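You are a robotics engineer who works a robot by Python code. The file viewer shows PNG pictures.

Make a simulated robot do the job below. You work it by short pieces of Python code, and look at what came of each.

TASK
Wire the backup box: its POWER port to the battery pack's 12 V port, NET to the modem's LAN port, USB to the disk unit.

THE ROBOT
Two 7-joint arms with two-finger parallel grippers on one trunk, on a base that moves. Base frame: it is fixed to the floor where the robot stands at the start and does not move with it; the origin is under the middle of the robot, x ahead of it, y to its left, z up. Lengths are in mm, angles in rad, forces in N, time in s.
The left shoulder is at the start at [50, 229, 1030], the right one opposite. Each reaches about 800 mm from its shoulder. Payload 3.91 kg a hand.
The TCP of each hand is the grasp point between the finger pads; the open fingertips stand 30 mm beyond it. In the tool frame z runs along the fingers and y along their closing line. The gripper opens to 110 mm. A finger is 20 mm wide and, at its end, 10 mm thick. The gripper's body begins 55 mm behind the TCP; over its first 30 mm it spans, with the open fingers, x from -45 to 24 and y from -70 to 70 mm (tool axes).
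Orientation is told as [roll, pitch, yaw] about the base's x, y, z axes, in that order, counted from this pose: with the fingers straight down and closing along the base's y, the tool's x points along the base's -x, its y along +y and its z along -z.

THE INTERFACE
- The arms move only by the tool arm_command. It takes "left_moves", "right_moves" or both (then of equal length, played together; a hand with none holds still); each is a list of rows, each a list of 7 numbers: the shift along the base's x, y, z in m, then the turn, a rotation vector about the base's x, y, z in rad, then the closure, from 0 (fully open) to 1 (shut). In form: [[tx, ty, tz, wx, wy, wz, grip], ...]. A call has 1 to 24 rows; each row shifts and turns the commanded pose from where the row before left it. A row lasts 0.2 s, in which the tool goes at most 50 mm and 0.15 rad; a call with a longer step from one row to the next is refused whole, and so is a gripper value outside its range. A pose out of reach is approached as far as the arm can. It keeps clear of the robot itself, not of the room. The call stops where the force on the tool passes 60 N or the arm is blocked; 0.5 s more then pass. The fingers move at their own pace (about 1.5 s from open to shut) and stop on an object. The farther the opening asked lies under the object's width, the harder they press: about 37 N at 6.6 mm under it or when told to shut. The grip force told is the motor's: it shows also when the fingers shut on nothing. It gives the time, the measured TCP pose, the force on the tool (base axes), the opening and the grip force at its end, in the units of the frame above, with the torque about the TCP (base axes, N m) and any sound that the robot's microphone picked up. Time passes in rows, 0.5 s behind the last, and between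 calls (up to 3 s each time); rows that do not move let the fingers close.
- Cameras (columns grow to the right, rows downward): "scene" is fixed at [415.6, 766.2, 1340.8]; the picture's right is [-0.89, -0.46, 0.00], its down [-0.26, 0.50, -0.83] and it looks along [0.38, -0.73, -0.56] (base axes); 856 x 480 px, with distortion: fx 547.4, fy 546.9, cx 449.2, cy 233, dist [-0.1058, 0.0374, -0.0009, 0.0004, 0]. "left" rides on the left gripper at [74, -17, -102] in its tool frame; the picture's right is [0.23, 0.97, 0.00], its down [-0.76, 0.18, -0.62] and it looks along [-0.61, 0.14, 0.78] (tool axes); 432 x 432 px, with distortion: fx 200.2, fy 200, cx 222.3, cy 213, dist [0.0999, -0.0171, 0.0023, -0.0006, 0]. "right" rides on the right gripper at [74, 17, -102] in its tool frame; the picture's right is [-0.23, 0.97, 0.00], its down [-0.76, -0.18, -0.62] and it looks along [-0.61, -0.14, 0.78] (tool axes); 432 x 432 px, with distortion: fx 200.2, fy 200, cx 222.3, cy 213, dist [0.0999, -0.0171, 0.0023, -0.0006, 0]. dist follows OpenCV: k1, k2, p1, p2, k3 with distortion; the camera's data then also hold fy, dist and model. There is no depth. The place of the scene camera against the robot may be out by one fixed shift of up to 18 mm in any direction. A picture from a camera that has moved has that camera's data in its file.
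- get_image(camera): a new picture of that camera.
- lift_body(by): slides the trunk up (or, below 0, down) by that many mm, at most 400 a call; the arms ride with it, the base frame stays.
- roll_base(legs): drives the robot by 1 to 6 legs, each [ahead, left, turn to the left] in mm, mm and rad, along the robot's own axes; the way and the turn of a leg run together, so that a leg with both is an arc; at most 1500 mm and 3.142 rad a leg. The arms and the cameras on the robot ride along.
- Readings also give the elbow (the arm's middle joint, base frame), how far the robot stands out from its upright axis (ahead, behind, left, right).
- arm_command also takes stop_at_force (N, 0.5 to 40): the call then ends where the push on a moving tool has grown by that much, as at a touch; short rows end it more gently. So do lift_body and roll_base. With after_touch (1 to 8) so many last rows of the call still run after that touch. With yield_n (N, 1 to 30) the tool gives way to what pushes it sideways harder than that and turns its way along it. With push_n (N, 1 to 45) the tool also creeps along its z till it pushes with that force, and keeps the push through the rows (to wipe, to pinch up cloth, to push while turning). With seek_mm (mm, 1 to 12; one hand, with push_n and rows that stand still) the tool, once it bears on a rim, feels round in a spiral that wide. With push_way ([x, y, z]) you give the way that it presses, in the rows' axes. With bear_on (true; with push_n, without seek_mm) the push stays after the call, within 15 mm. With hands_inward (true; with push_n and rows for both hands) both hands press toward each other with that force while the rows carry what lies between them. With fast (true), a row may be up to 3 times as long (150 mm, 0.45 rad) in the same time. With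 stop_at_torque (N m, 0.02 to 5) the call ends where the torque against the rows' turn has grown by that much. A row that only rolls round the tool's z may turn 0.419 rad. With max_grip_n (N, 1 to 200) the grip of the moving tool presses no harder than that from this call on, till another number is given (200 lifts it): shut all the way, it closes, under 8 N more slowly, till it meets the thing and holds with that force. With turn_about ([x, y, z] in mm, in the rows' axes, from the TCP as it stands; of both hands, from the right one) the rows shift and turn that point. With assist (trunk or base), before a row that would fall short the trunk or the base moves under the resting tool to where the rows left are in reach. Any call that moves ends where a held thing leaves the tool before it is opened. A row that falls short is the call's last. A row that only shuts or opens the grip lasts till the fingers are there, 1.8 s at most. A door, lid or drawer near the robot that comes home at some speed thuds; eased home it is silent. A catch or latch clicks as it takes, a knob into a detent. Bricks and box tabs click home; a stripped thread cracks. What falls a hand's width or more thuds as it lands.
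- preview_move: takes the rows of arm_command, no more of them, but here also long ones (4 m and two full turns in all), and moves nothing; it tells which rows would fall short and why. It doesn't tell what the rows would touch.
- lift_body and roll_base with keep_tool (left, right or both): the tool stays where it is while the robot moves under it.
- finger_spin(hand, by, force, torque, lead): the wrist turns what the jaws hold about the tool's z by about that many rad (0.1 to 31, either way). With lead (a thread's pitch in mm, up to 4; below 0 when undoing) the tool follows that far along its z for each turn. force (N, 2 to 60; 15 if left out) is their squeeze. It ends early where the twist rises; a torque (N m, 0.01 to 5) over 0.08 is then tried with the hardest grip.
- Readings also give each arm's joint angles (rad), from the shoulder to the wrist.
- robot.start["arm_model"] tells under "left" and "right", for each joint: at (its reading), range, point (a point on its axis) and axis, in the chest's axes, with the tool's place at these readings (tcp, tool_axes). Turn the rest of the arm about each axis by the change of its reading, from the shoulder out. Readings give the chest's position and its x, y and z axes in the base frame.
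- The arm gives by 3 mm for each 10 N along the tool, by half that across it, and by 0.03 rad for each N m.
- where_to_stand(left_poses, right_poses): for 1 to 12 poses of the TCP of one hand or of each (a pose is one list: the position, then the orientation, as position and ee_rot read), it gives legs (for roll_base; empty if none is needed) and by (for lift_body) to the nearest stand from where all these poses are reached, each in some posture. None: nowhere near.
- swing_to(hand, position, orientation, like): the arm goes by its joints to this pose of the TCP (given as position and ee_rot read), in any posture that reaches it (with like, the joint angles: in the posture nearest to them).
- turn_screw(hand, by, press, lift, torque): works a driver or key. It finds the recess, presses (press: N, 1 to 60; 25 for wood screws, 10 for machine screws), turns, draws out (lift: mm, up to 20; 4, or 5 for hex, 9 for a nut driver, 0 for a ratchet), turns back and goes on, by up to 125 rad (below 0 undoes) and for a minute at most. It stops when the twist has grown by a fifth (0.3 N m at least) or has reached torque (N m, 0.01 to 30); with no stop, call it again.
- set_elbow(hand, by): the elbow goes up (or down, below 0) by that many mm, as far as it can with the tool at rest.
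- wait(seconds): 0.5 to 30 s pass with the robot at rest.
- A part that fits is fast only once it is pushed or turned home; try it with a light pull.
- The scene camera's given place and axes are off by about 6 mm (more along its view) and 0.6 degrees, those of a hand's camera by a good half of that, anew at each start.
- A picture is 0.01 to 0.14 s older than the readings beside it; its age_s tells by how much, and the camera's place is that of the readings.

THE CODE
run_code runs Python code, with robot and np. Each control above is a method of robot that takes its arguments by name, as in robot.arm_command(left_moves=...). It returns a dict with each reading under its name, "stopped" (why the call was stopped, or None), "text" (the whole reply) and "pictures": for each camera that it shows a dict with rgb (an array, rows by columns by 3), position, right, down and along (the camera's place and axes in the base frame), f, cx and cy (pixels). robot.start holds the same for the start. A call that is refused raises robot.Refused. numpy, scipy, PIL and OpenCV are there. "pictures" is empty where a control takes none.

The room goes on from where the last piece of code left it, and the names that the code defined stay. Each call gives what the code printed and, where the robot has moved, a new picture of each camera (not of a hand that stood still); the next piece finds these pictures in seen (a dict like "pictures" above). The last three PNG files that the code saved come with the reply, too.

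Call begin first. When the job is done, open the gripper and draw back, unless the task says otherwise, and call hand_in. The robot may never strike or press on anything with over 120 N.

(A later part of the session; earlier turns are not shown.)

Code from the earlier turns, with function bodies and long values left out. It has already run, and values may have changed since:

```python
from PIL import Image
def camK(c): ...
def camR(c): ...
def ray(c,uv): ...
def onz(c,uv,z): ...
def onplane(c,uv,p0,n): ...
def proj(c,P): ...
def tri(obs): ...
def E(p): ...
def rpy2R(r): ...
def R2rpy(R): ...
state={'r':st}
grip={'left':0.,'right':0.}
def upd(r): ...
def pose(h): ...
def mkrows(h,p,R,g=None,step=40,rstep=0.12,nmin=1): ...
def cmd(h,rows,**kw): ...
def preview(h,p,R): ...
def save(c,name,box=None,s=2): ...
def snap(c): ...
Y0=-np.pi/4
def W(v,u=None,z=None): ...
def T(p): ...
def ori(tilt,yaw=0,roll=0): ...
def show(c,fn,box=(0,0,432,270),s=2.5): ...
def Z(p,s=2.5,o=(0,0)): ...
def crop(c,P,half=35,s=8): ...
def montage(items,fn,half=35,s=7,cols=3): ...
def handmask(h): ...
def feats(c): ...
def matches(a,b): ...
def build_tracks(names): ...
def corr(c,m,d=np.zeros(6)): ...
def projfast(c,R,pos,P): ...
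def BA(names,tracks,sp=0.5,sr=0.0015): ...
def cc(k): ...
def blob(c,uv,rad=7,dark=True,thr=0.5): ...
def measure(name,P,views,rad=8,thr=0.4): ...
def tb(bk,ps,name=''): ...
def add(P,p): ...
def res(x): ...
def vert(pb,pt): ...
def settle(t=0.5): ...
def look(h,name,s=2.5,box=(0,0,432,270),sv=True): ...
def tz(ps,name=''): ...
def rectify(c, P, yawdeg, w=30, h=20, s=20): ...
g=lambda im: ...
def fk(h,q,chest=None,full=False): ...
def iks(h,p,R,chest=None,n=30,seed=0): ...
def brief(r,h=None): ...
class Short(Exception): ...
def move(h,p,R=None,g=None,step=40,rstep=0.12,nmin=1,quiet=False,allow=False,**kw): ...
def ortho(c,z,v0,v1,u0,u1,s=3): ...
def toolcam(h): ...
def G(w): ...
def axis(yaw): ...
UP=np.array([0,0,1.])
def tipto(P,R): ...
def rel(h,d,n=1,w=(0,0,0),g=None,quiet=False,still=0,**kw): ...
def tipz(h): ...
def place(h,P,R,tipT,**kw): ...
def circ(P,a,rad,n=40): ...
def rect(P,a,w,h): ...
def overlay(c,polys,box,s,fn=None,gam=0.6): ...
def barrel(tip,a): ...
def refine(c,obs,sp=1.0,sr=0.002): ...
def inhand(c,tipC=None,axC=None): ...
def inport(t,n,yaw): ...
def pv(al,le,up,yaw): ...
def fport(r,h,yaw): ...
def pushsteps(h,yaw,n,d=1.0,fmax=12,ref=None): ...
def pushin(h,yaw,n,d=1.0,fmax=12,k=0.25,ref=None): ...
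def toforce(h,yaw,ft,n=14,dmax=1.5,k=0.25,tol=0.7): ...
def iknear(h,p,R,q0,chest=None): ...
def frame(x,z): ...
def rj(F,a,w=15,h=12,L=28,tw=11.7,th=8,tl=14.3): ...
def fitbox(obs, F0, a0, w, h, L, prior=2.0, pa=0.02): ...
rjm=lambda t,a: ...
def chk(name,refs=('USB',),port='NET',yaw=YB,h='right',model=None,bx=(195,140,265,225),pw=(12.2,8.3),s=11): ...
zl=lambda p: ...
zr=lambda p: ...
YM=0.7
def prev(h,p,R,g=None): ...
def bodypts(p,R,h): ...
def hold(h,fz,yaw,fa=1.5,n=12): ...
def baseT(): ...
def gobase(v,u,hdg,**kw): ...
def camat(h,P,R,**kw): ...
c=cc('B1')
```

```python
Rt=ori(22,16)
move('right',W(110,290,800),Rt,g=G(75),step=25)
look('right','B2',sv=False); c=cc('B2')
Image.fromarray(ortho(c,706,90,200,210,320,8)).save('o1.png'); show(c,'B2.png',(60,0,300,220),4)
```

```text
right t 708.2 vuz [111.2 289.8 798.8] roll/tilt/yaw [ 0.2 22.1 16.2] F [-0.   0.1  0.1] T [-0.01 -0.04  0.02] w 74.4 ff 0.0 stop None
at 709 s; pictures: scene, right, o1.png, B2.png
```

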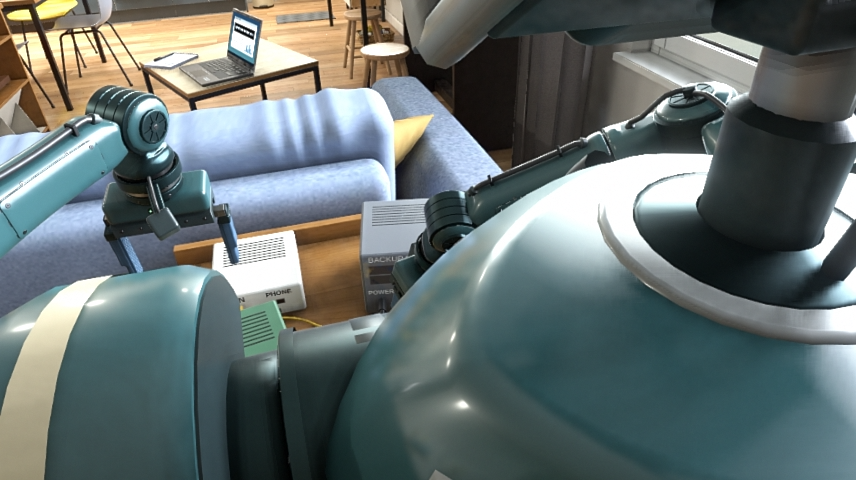

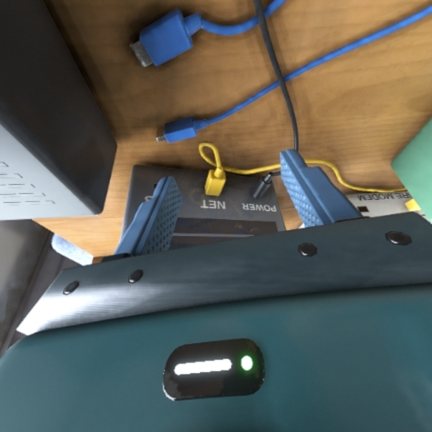

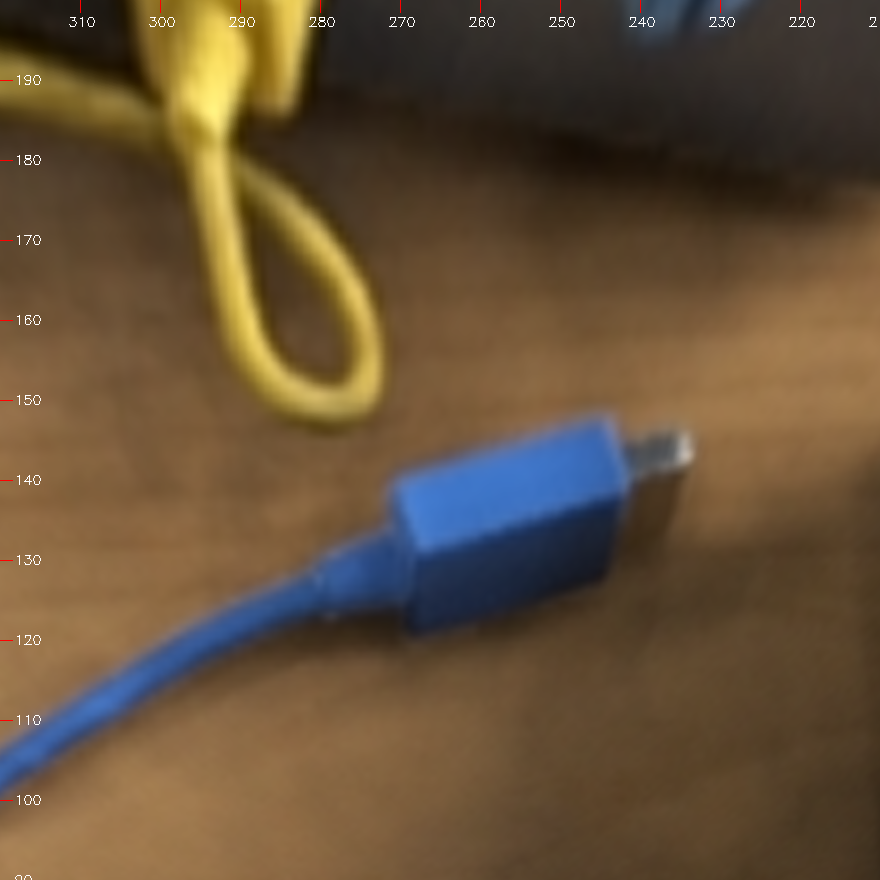

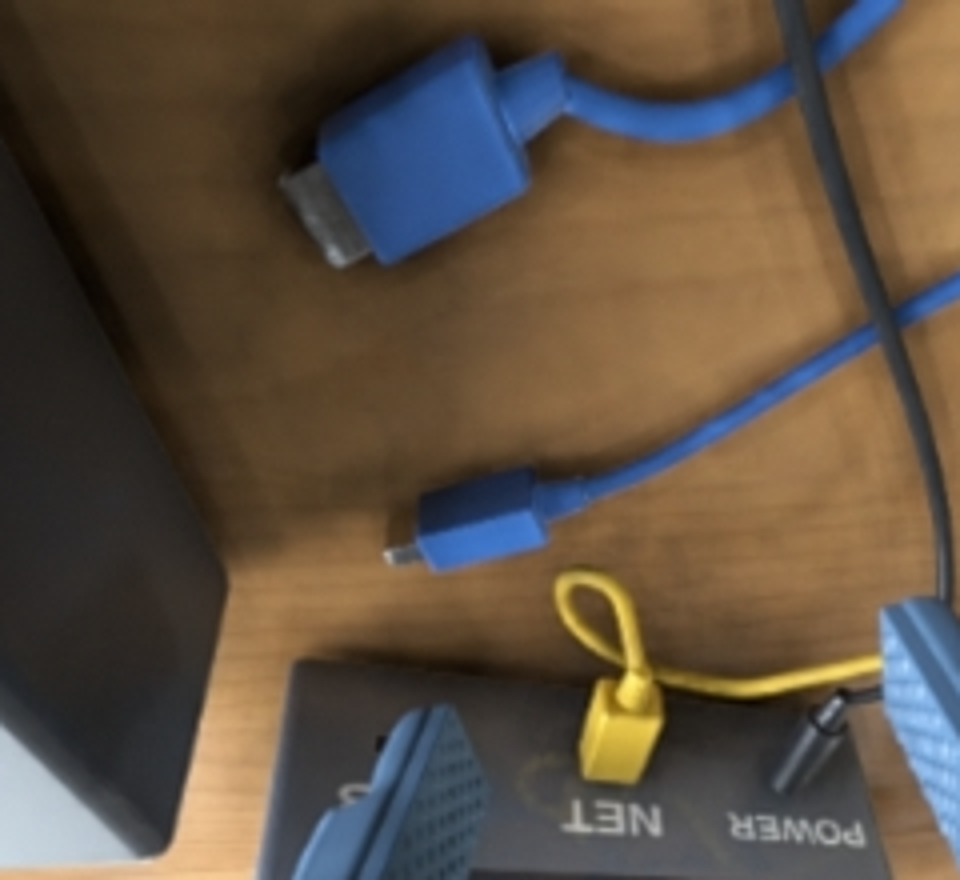

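```python
Rt=ori(22,17)
edgeT=np.array([10,-42.2,30.])
E0=W(137.8,256,710.5)+9*axis(17)
place('right',E0+25*UP,Rt,edgeT,step=15)
look('right','B3',s=5,box=(100,80,300,240))
```

```text
right t 709.6 vuz [131.5 299.3 766.9] roll/tilt/yaw [ 0.2 22.  16.4] F [-0.6 -0.9  0.8] T [ 0.01 -0.02  0.  ] w 74.4 ff 0.2 stop None
at 710 s; pictures: scene, right, B3.png
```

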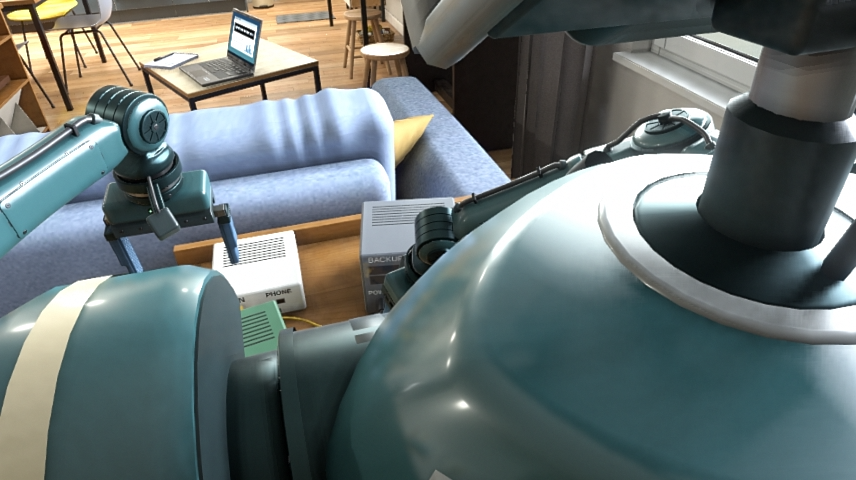

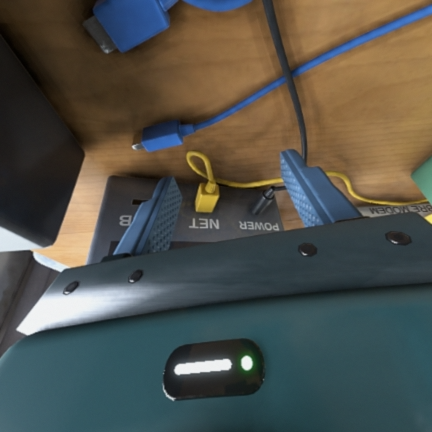

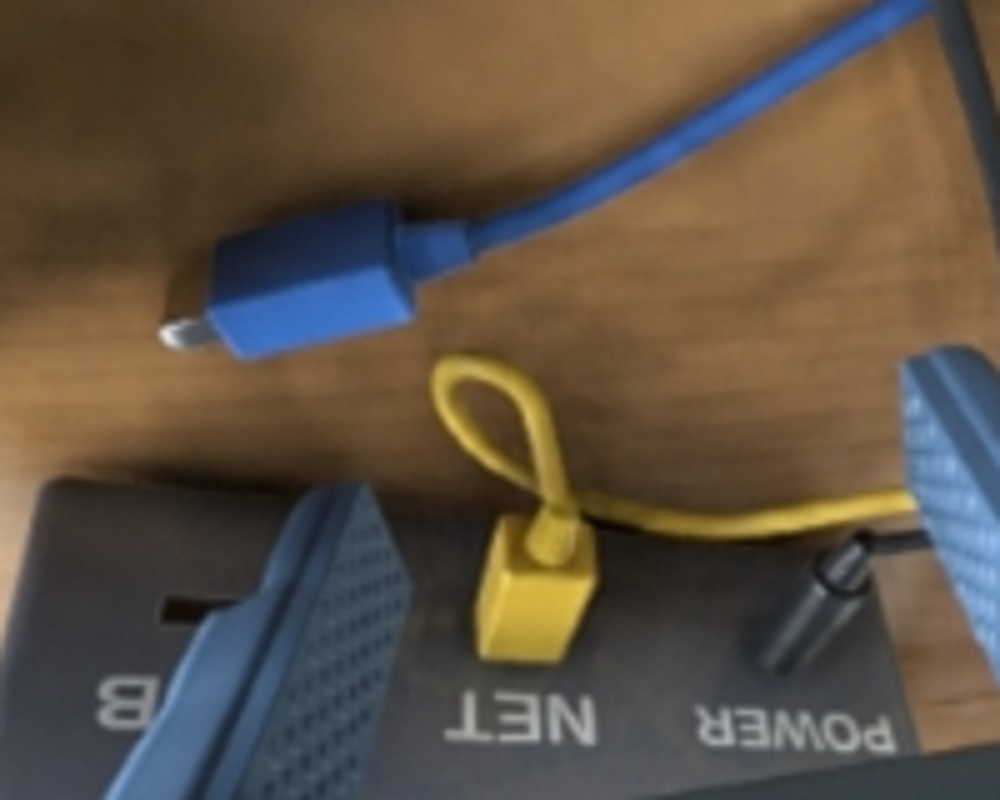

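```python
place('right',E0,Rt,edgeT,step=6,stop_at_force=2.5)
look('right','B4',s=5,box=(100,80,300,240)); print(tipz('right'))
```

```text
right t 711.5 vuz [132.3 298.6 741.4] roll/tilt/yaw [-0.6 22.  17.2] F [-0.4 -0.   0.5] T [-0.02  0.02 -0.02] w 74.4 ff 0.1 stop None
710.1459054049
at 712 s; pictures: scene, right, B4.png
```

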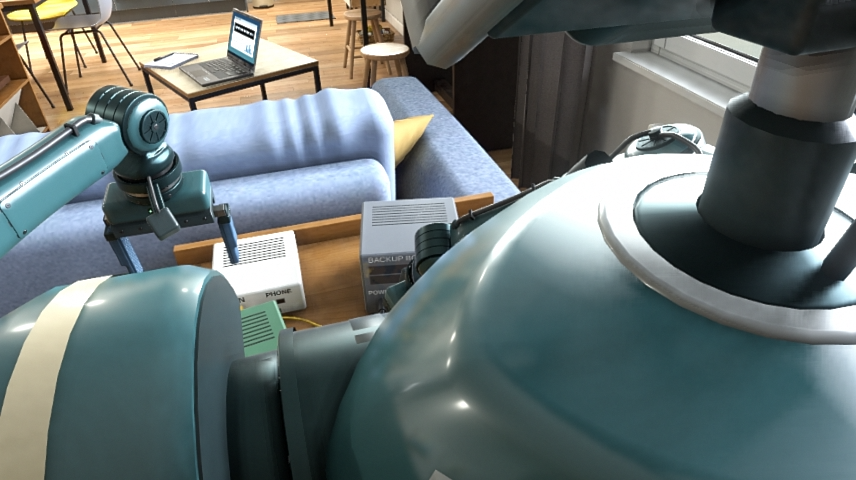

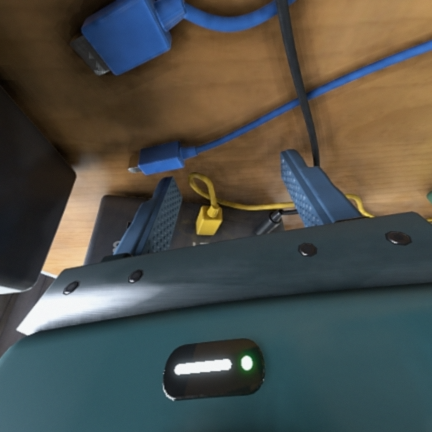

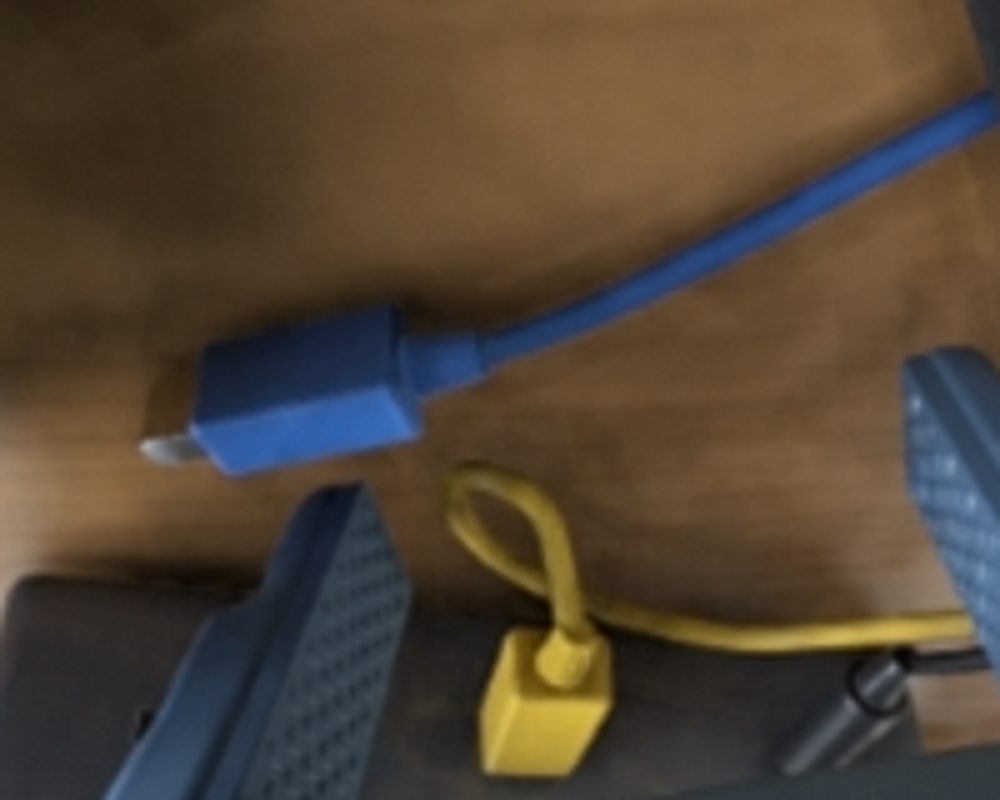

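```python
rows=[pv(-3.5,0,0,17)]*2+[pv(-2,0,0.9,17),pv(-2,0,0.7,17),pv(-2,0,0.5,17),pv(-2,0,0.3,17),pv(-2,0,0.1,17),pv(-2,0,0,17),pv(-2,0,0,17)]
r=cmd('right',[list(map(float,d/1000))+[0,0,0,grip['right']] for d in rows],stop_at_force=4); brief(r,'right')
look('right','B5',s=5,box=(100,80,300,240)); print(tipz('right'))
```

```text
right t 714.2 vuz [114.2 292.4 745. ] roll/tilt/yaw [-0.6 22.3 17.3] F [ 1.5 -0.1  1.1] T [-0.08 -0.03  0.02] w 74.4 ff 0.1 stop None
713.2528418326447
at 715 s; pictures: scene, right, B5.png
```

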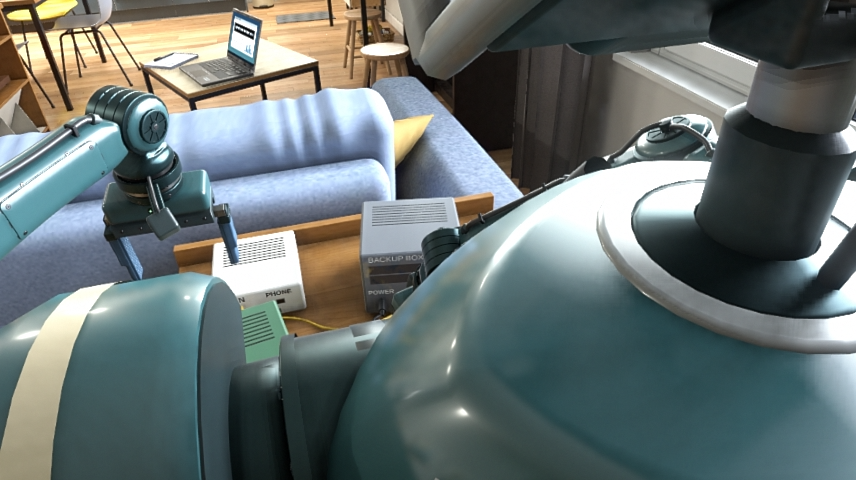

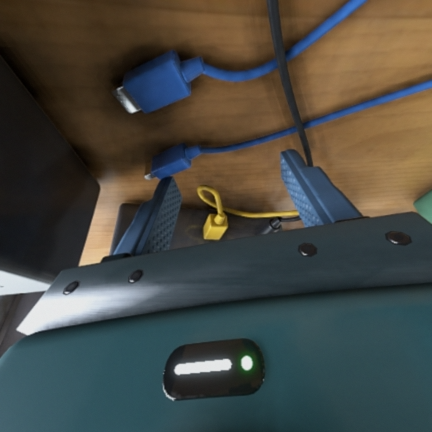

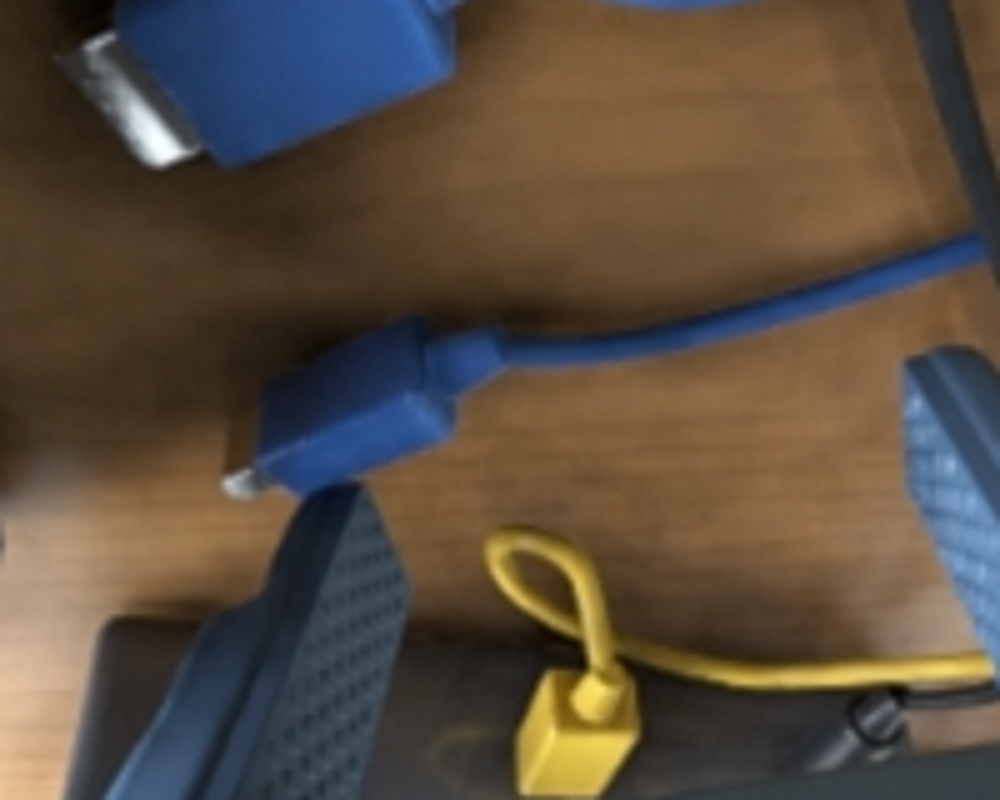

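```python
rel('right',pv(3,0,14,17),n=3)
look('right','B6',sv=False); c=cc('B6')
Image.fromarray(ortho(c,714,90,160,220,290,12)).save('o1.png')
Image.fromarray(ortho(c,698,90,160,220,290,12)).save('o2.png')
```

```text
right t 715.6 vuz [115.1 293.7 759.8] roll/tilt/yaw [-0.5 22.2 17.3] F [-0.8  0.3  1.2] T [-0.01  0.03  0.  ] w 74.4 ff 0.0 stop None
at 716 s; pictures: scene, right, o1.png, o2.png
```

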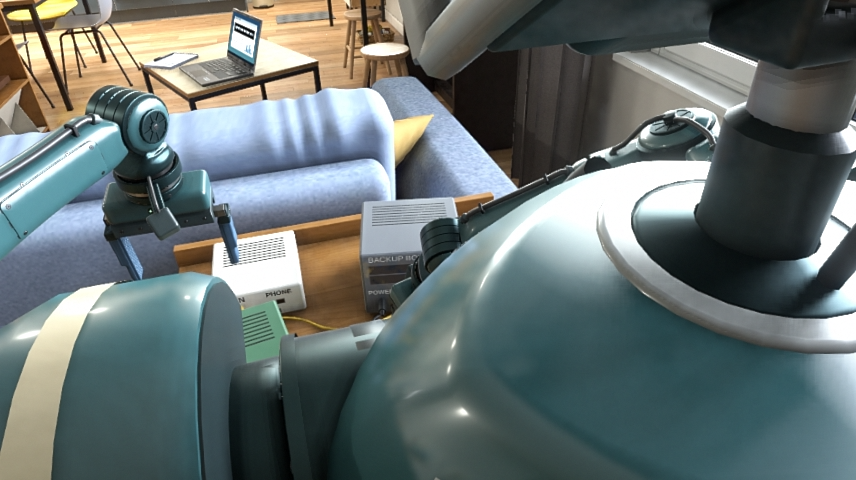

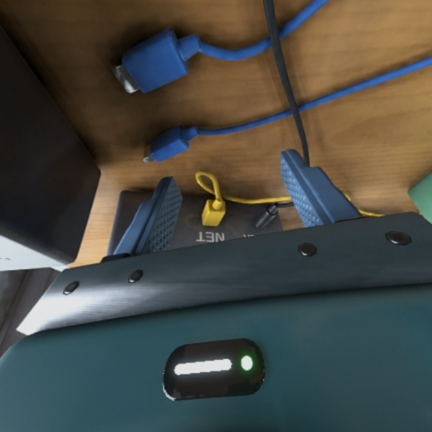

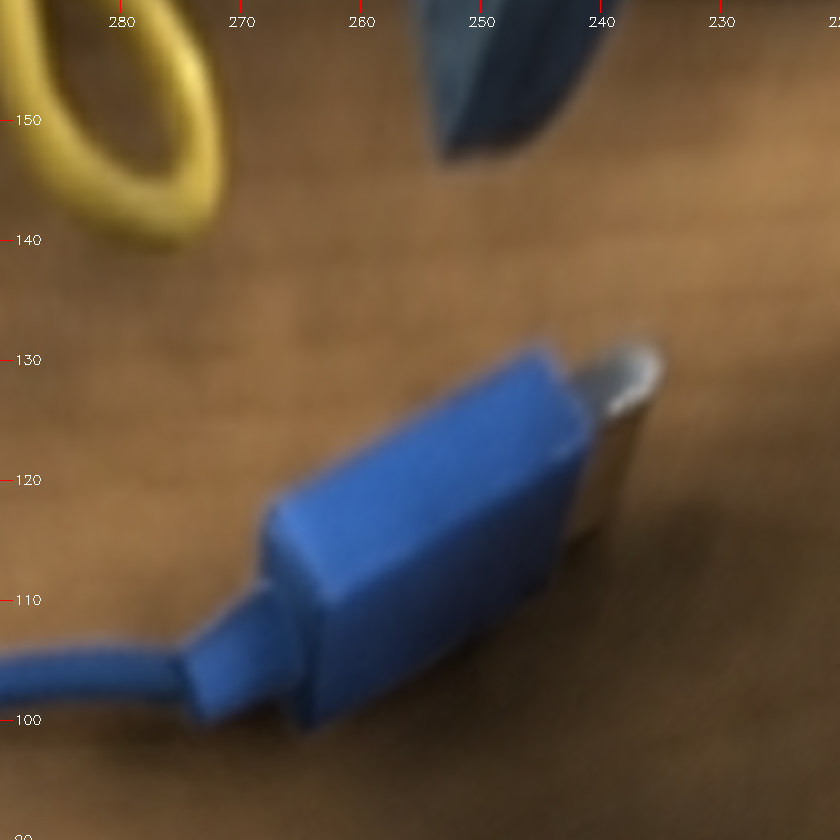

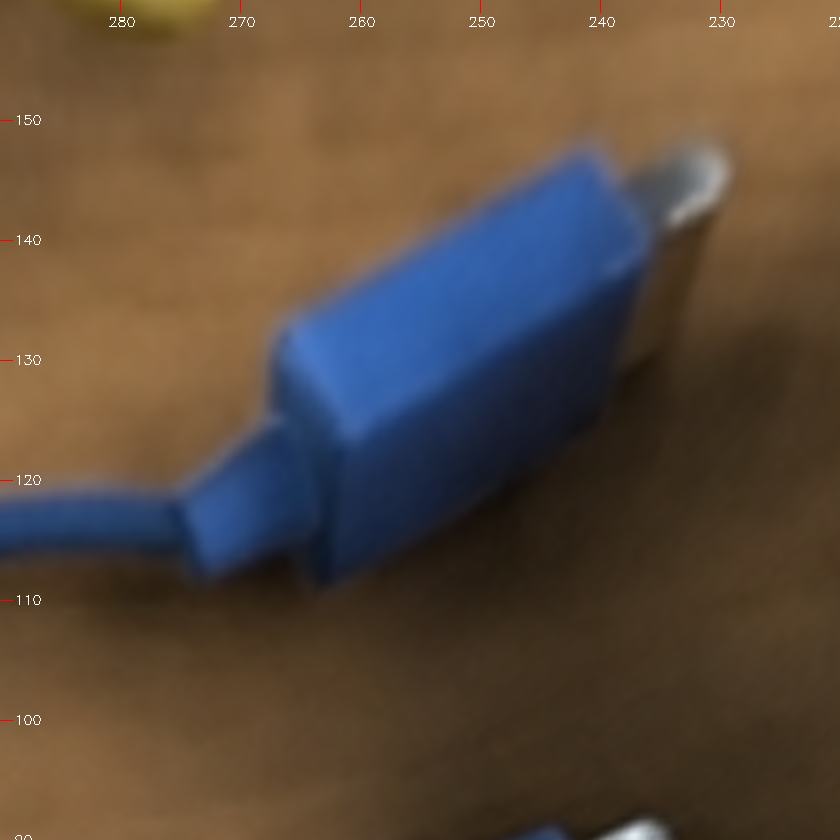

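```python
Rt=ori(22,31)
E0=W(120.5,253.9,716.5)-0.5*axis(31)
place('right',E0+12*UP,Rt,edgeT,step=8,rstep=0.06)
place('right',E0+4*UP,Rt,edgeT,step=4)
look('right','B7',s=6,box=(110,110,250,230)); print(tipz('right'))
for i in range(8):
    r=rel('right',[0,0,-1.0],still=3,quiet=True); f=fport(r,'right',31); print(f,round(tipz('right'),1))
    if f[2]>1.8: break
look('right','B8',s=6,box=(110,110,250,230));
```

```text
right t 717.7 vuz [ 97.5 288.3 759.6] roll/tilt/yaw [ 0.2 22.  31.1] F [ 0.1  1.2 -0.1] T [-0.    0.01 -0.03] w 74.4 ff 0.1 stop None
right t 718.5 vuz [ 96.1 289.  751.3] roll/tilt/yaw [ 0.1 21.9 31. ] F [ 0.2  0.4 -0.3] T [ 0.   -0.01 -0.01] w 74.4 ff 0.1 stop None
720.2385282730509
[0.3 0.2 0.4] 719.2
[ 0.3 -0.1  0. ] 717.2
[ 0.3  0.1 -0.1] 717.7
[-0.5  0.5  0.8] 715.7
[0.8 0.1 2. ] 715.4
at 724 s; pictures: scene, right, B7.png, B8.png
```

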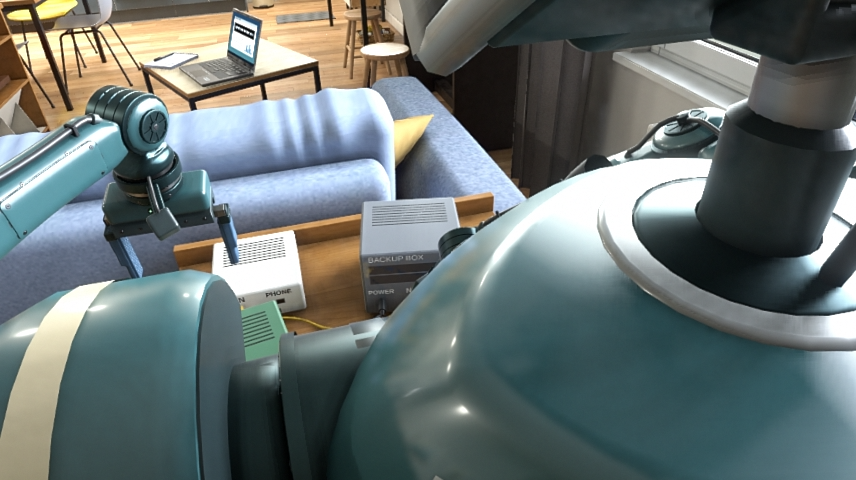

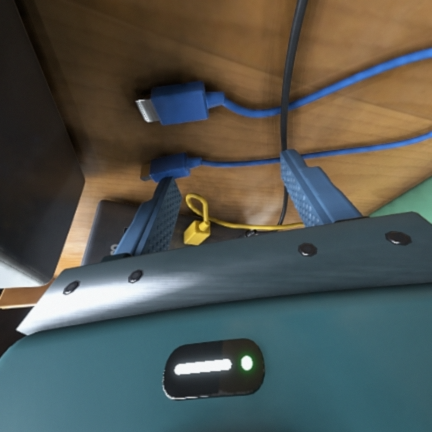

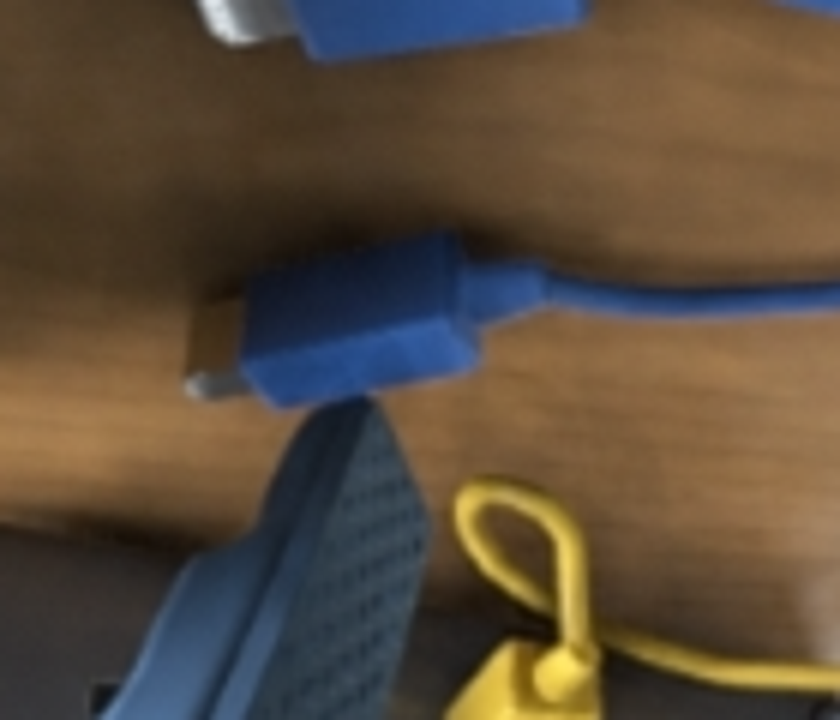

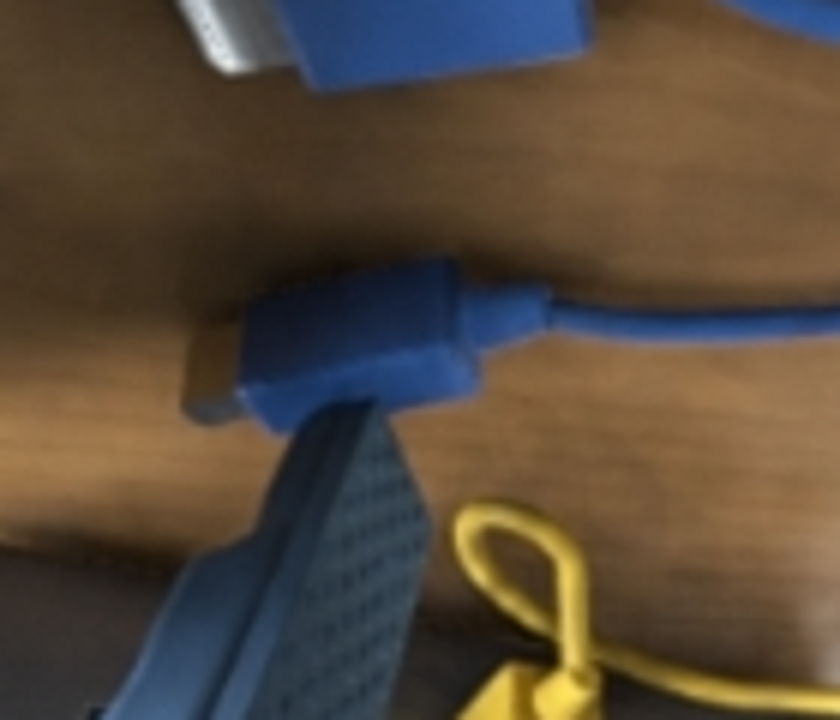

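```python
rel('right',[0,0,2.5],still=2,quiet=True); rel('right',pv(-2.5,0,0,31),still=2,quiet=True)
for i in range(6):
    r=rel('right',[0,0,-1.0],still=3,quiet=True); f=fport(r,'right',31); print(f,round(tipz('right'),1))
    if f[2]>1.6: break
look('right','B8',s=6,box=(110,110,250,230));
for i in range(3):
    r=rel('right',pv(-4,0,0,31),n=2,still=2,quiet=True); print(fport(r,'right',31),round(tipz('right'),1))
look('right','B9',s=6,box=(110,110,250,230));
```

```text
[0.4 1.2 0. ] 716.4
[0.3 0.3 0.8] 714.9
[-0.2  0.8  2. ] 714.7
[-0.3  0.8  3.2] 715.4
[ 1.  -0.6  2.9] 715.6
[-0.9 -0.2  2. ] 714.8
at 732 s; pictures: scene, right, B8.png, B9.png
```

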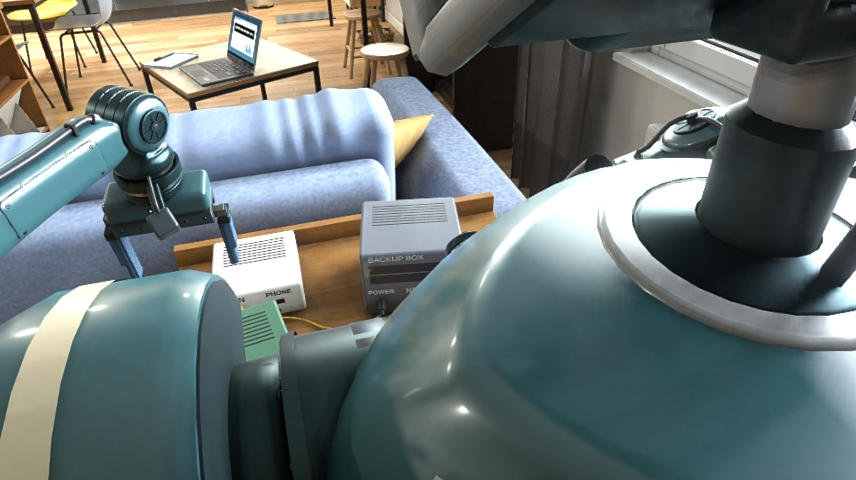

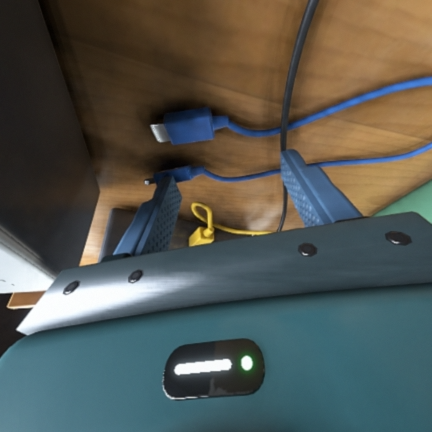

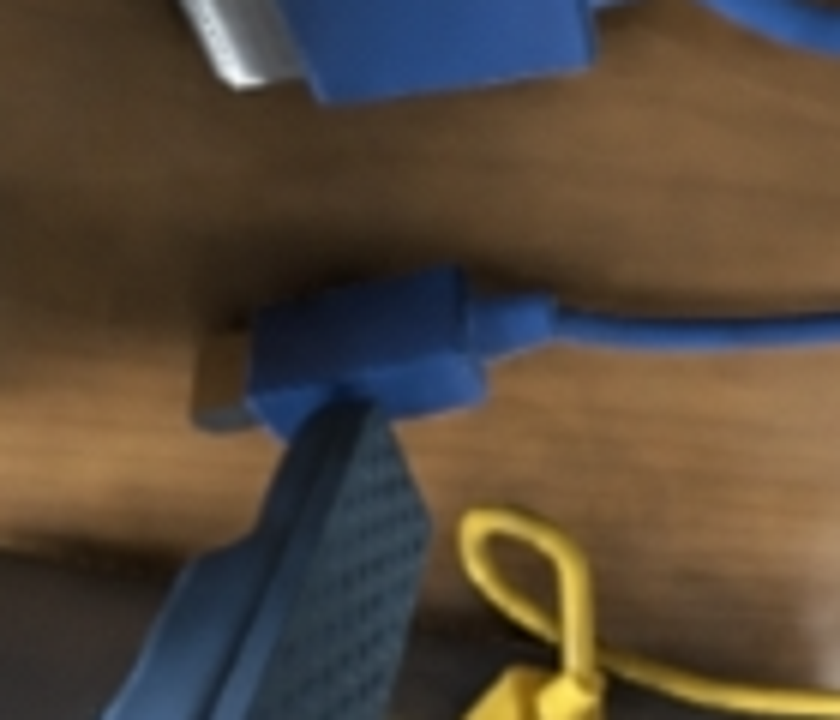

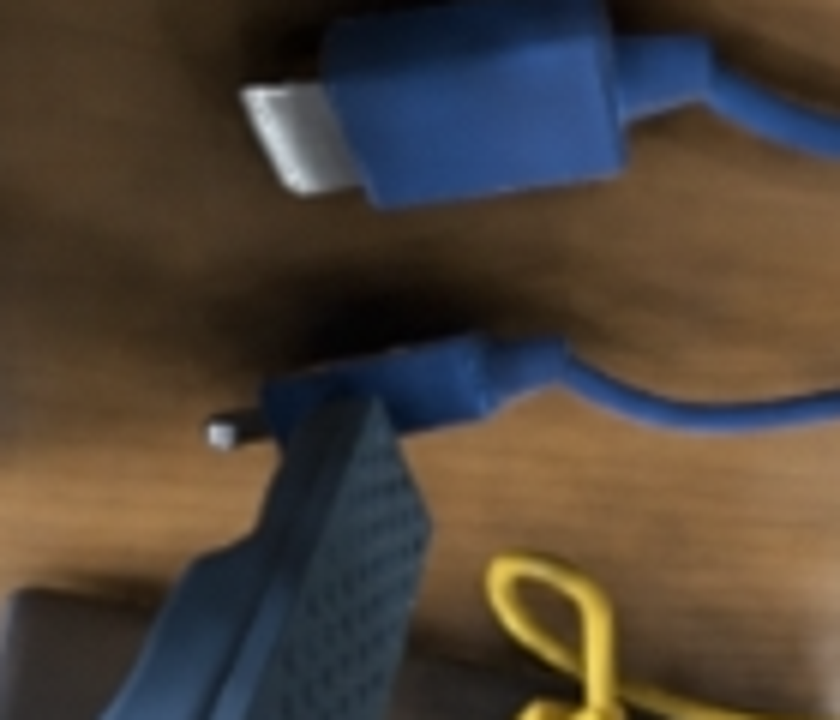

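```python
for i in range(2):
    r=rel('right',pv(-3,0,-1.3,31),n=2,still=2,quiet=True); print(fport(r,'right',31),round(tipz('right'),1))
rel('right',pv(3,0,35,31),n=5)
look('right','B10',sv=False); c=cc('B10')
Image.fromarray(ortho(c,707.5,40,150,210,320,8)).save('o1.png')
```

```text
[-1.7 -0.4  4.6] 715.7
[ 0.6 -0.4  0.4] 710.8
right t 734.9 vuz [ 81.5 280.9 778.4] roll/tilt/yaw [ 0.1 21.8 31.2] F [-0.1  0.4 -0.9] T [ 0.02 -0.02  0.03] w 74.4 ff 0.1 stop None
at 735 s; pictures: scene, right, o1.png
```

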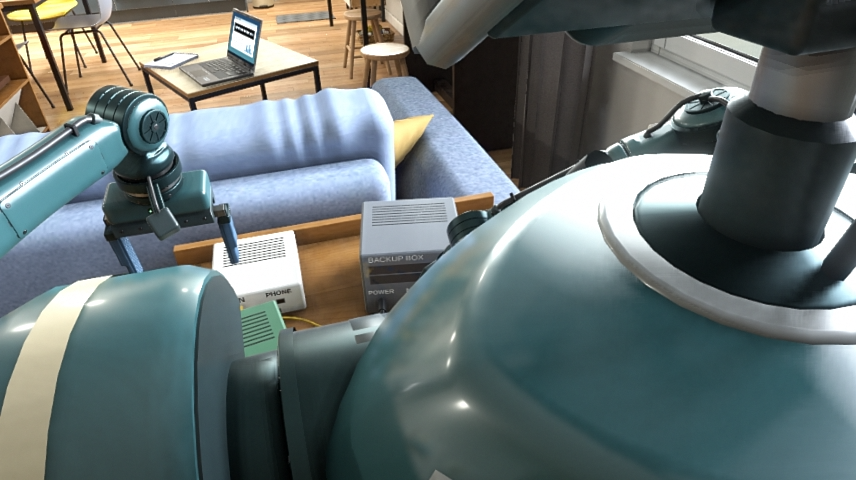

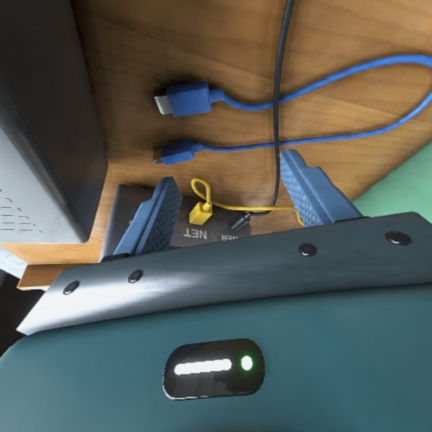

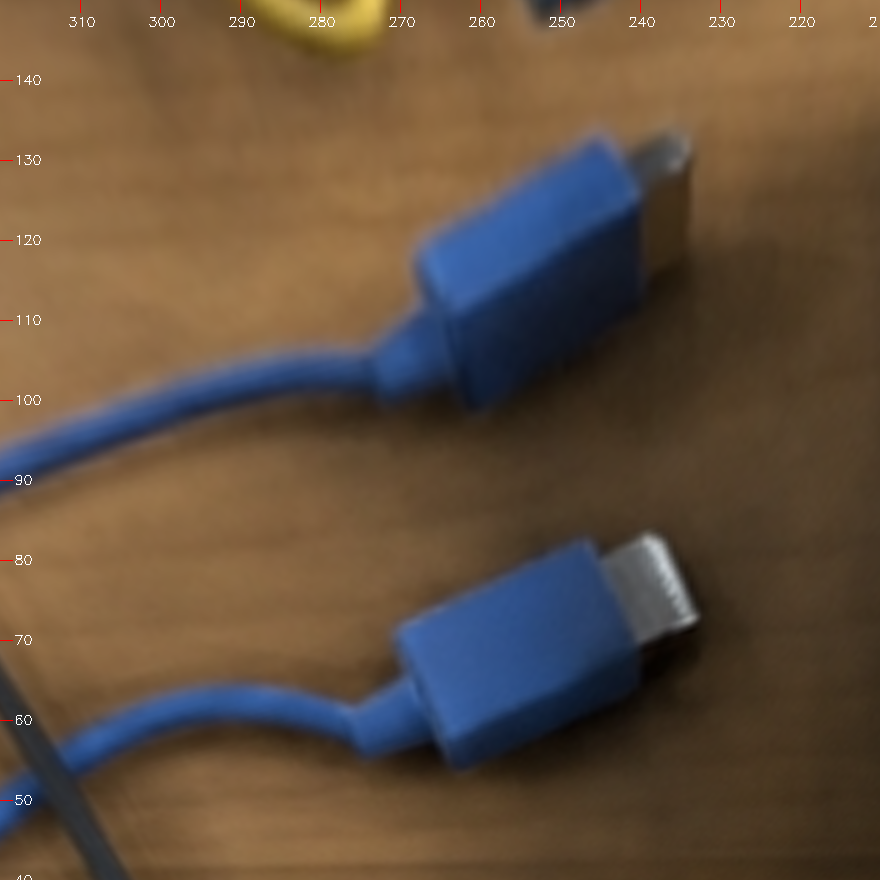

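```python
Image.fromarray(ortho(c,714,90,160,220,290,12)).save('o1.png')
E0=W(120.0,253.2,716.5)+0.5*axis(31)
place('right',E0+10*UP,Rt,edgeT,step=8)
place('right',E0+2*UP,Rt,edgeT,step=4)
for i in range(7):
    r=rel('right',[0,0,-1.0],still=3,quiet=True); f=fport(r,'right',31); print(f,round(tipz('right'),1))
    if f[2]>1.6: break
look('right','B8',s=6,box=(110,110,250,230));
```

```text
right t 736.7 vuz [ 96.2 288.7 758.9] roll/tilt/yaw [ 0.1 21.8 31.2] F [0.6 0.  0.4] T [ 0.01 -0.02  0.05] w 74.4 ff 0.0 stop None
right t 737.7 vuz [ 98.3 287.9 750.3] roll/tilt/yaw [-0.4 22.1 30.7] F [ 0.4 -0.1 -0.4] T [ 0.    0.   -0.01] w 74.4 ff 0.0 stop None
[ 0.  -0.2  0.1] 716.8
[-0.1 -0.   0.6] 716.1
[ 0.2 -0.   0.6] 715.6
[0.6 0.4 2.5] 715.1
at 742 s; pictures: scene, right, o1.png, B8.png
```

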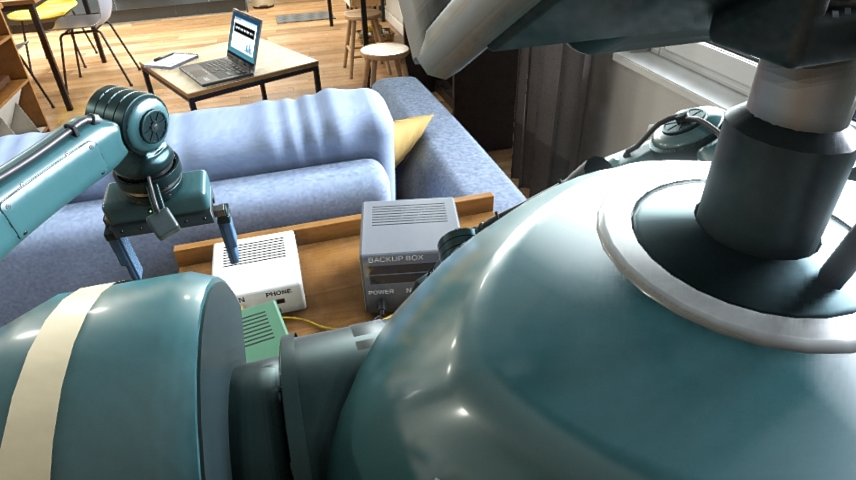

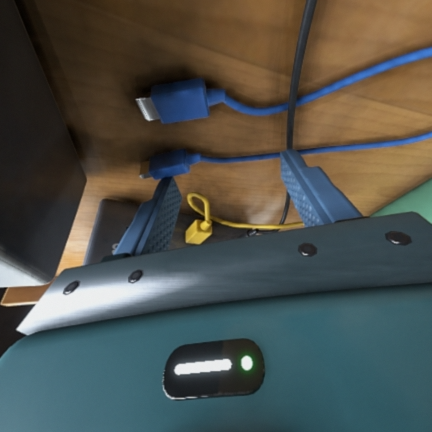

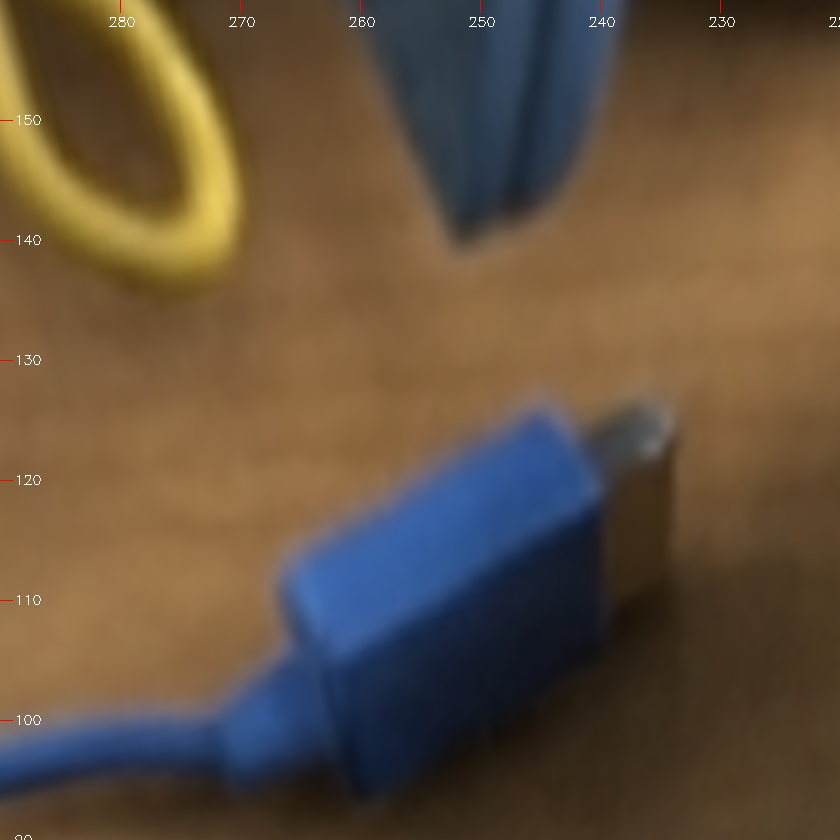

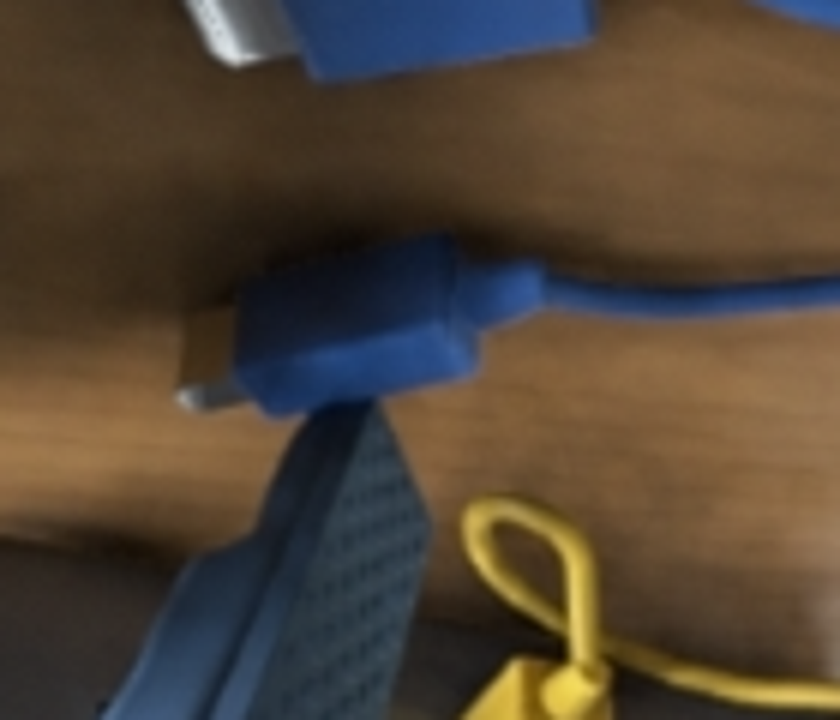

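```python
rel('right',[0,0,2.5],still=2,quiet=True); rel('right',pv(-2.5,0,0,31),still=2,quiet=True)
for i in range(6):
    r=rel('right',[0,0,-1.0],still=3,quiet=True); f=fport(r,'right',31); print(f,round(tipz('right'),1))
    if f[2]>1.6: break
look('right','B8',s=6,box=(110,110,250,230));
for a,z in ((3,0.2),(3,-0.4),(3,-1.0),(3,-1.7)):
    r=rel('right',pv(a,0,z,31),n=2,still=2,quiet=True); print(fport(r,'right',31),round(tipz('right'),1))
look('right','B9',s=6,box=(110,110,250,230));
```

```text
[0.4 0.7 0.6] 716.5
[-0.2 -0.3  2.4] 716.3
[-0.5  1.   3. ] 714.6
[0.3 0.2 3. ] 716.6
[-0.2  0.8  3. ] 714.5
[-0.2 -0.6 -1. ] 712.3
at 750 s; pictures: scene, right, B8.png, B9.png
```

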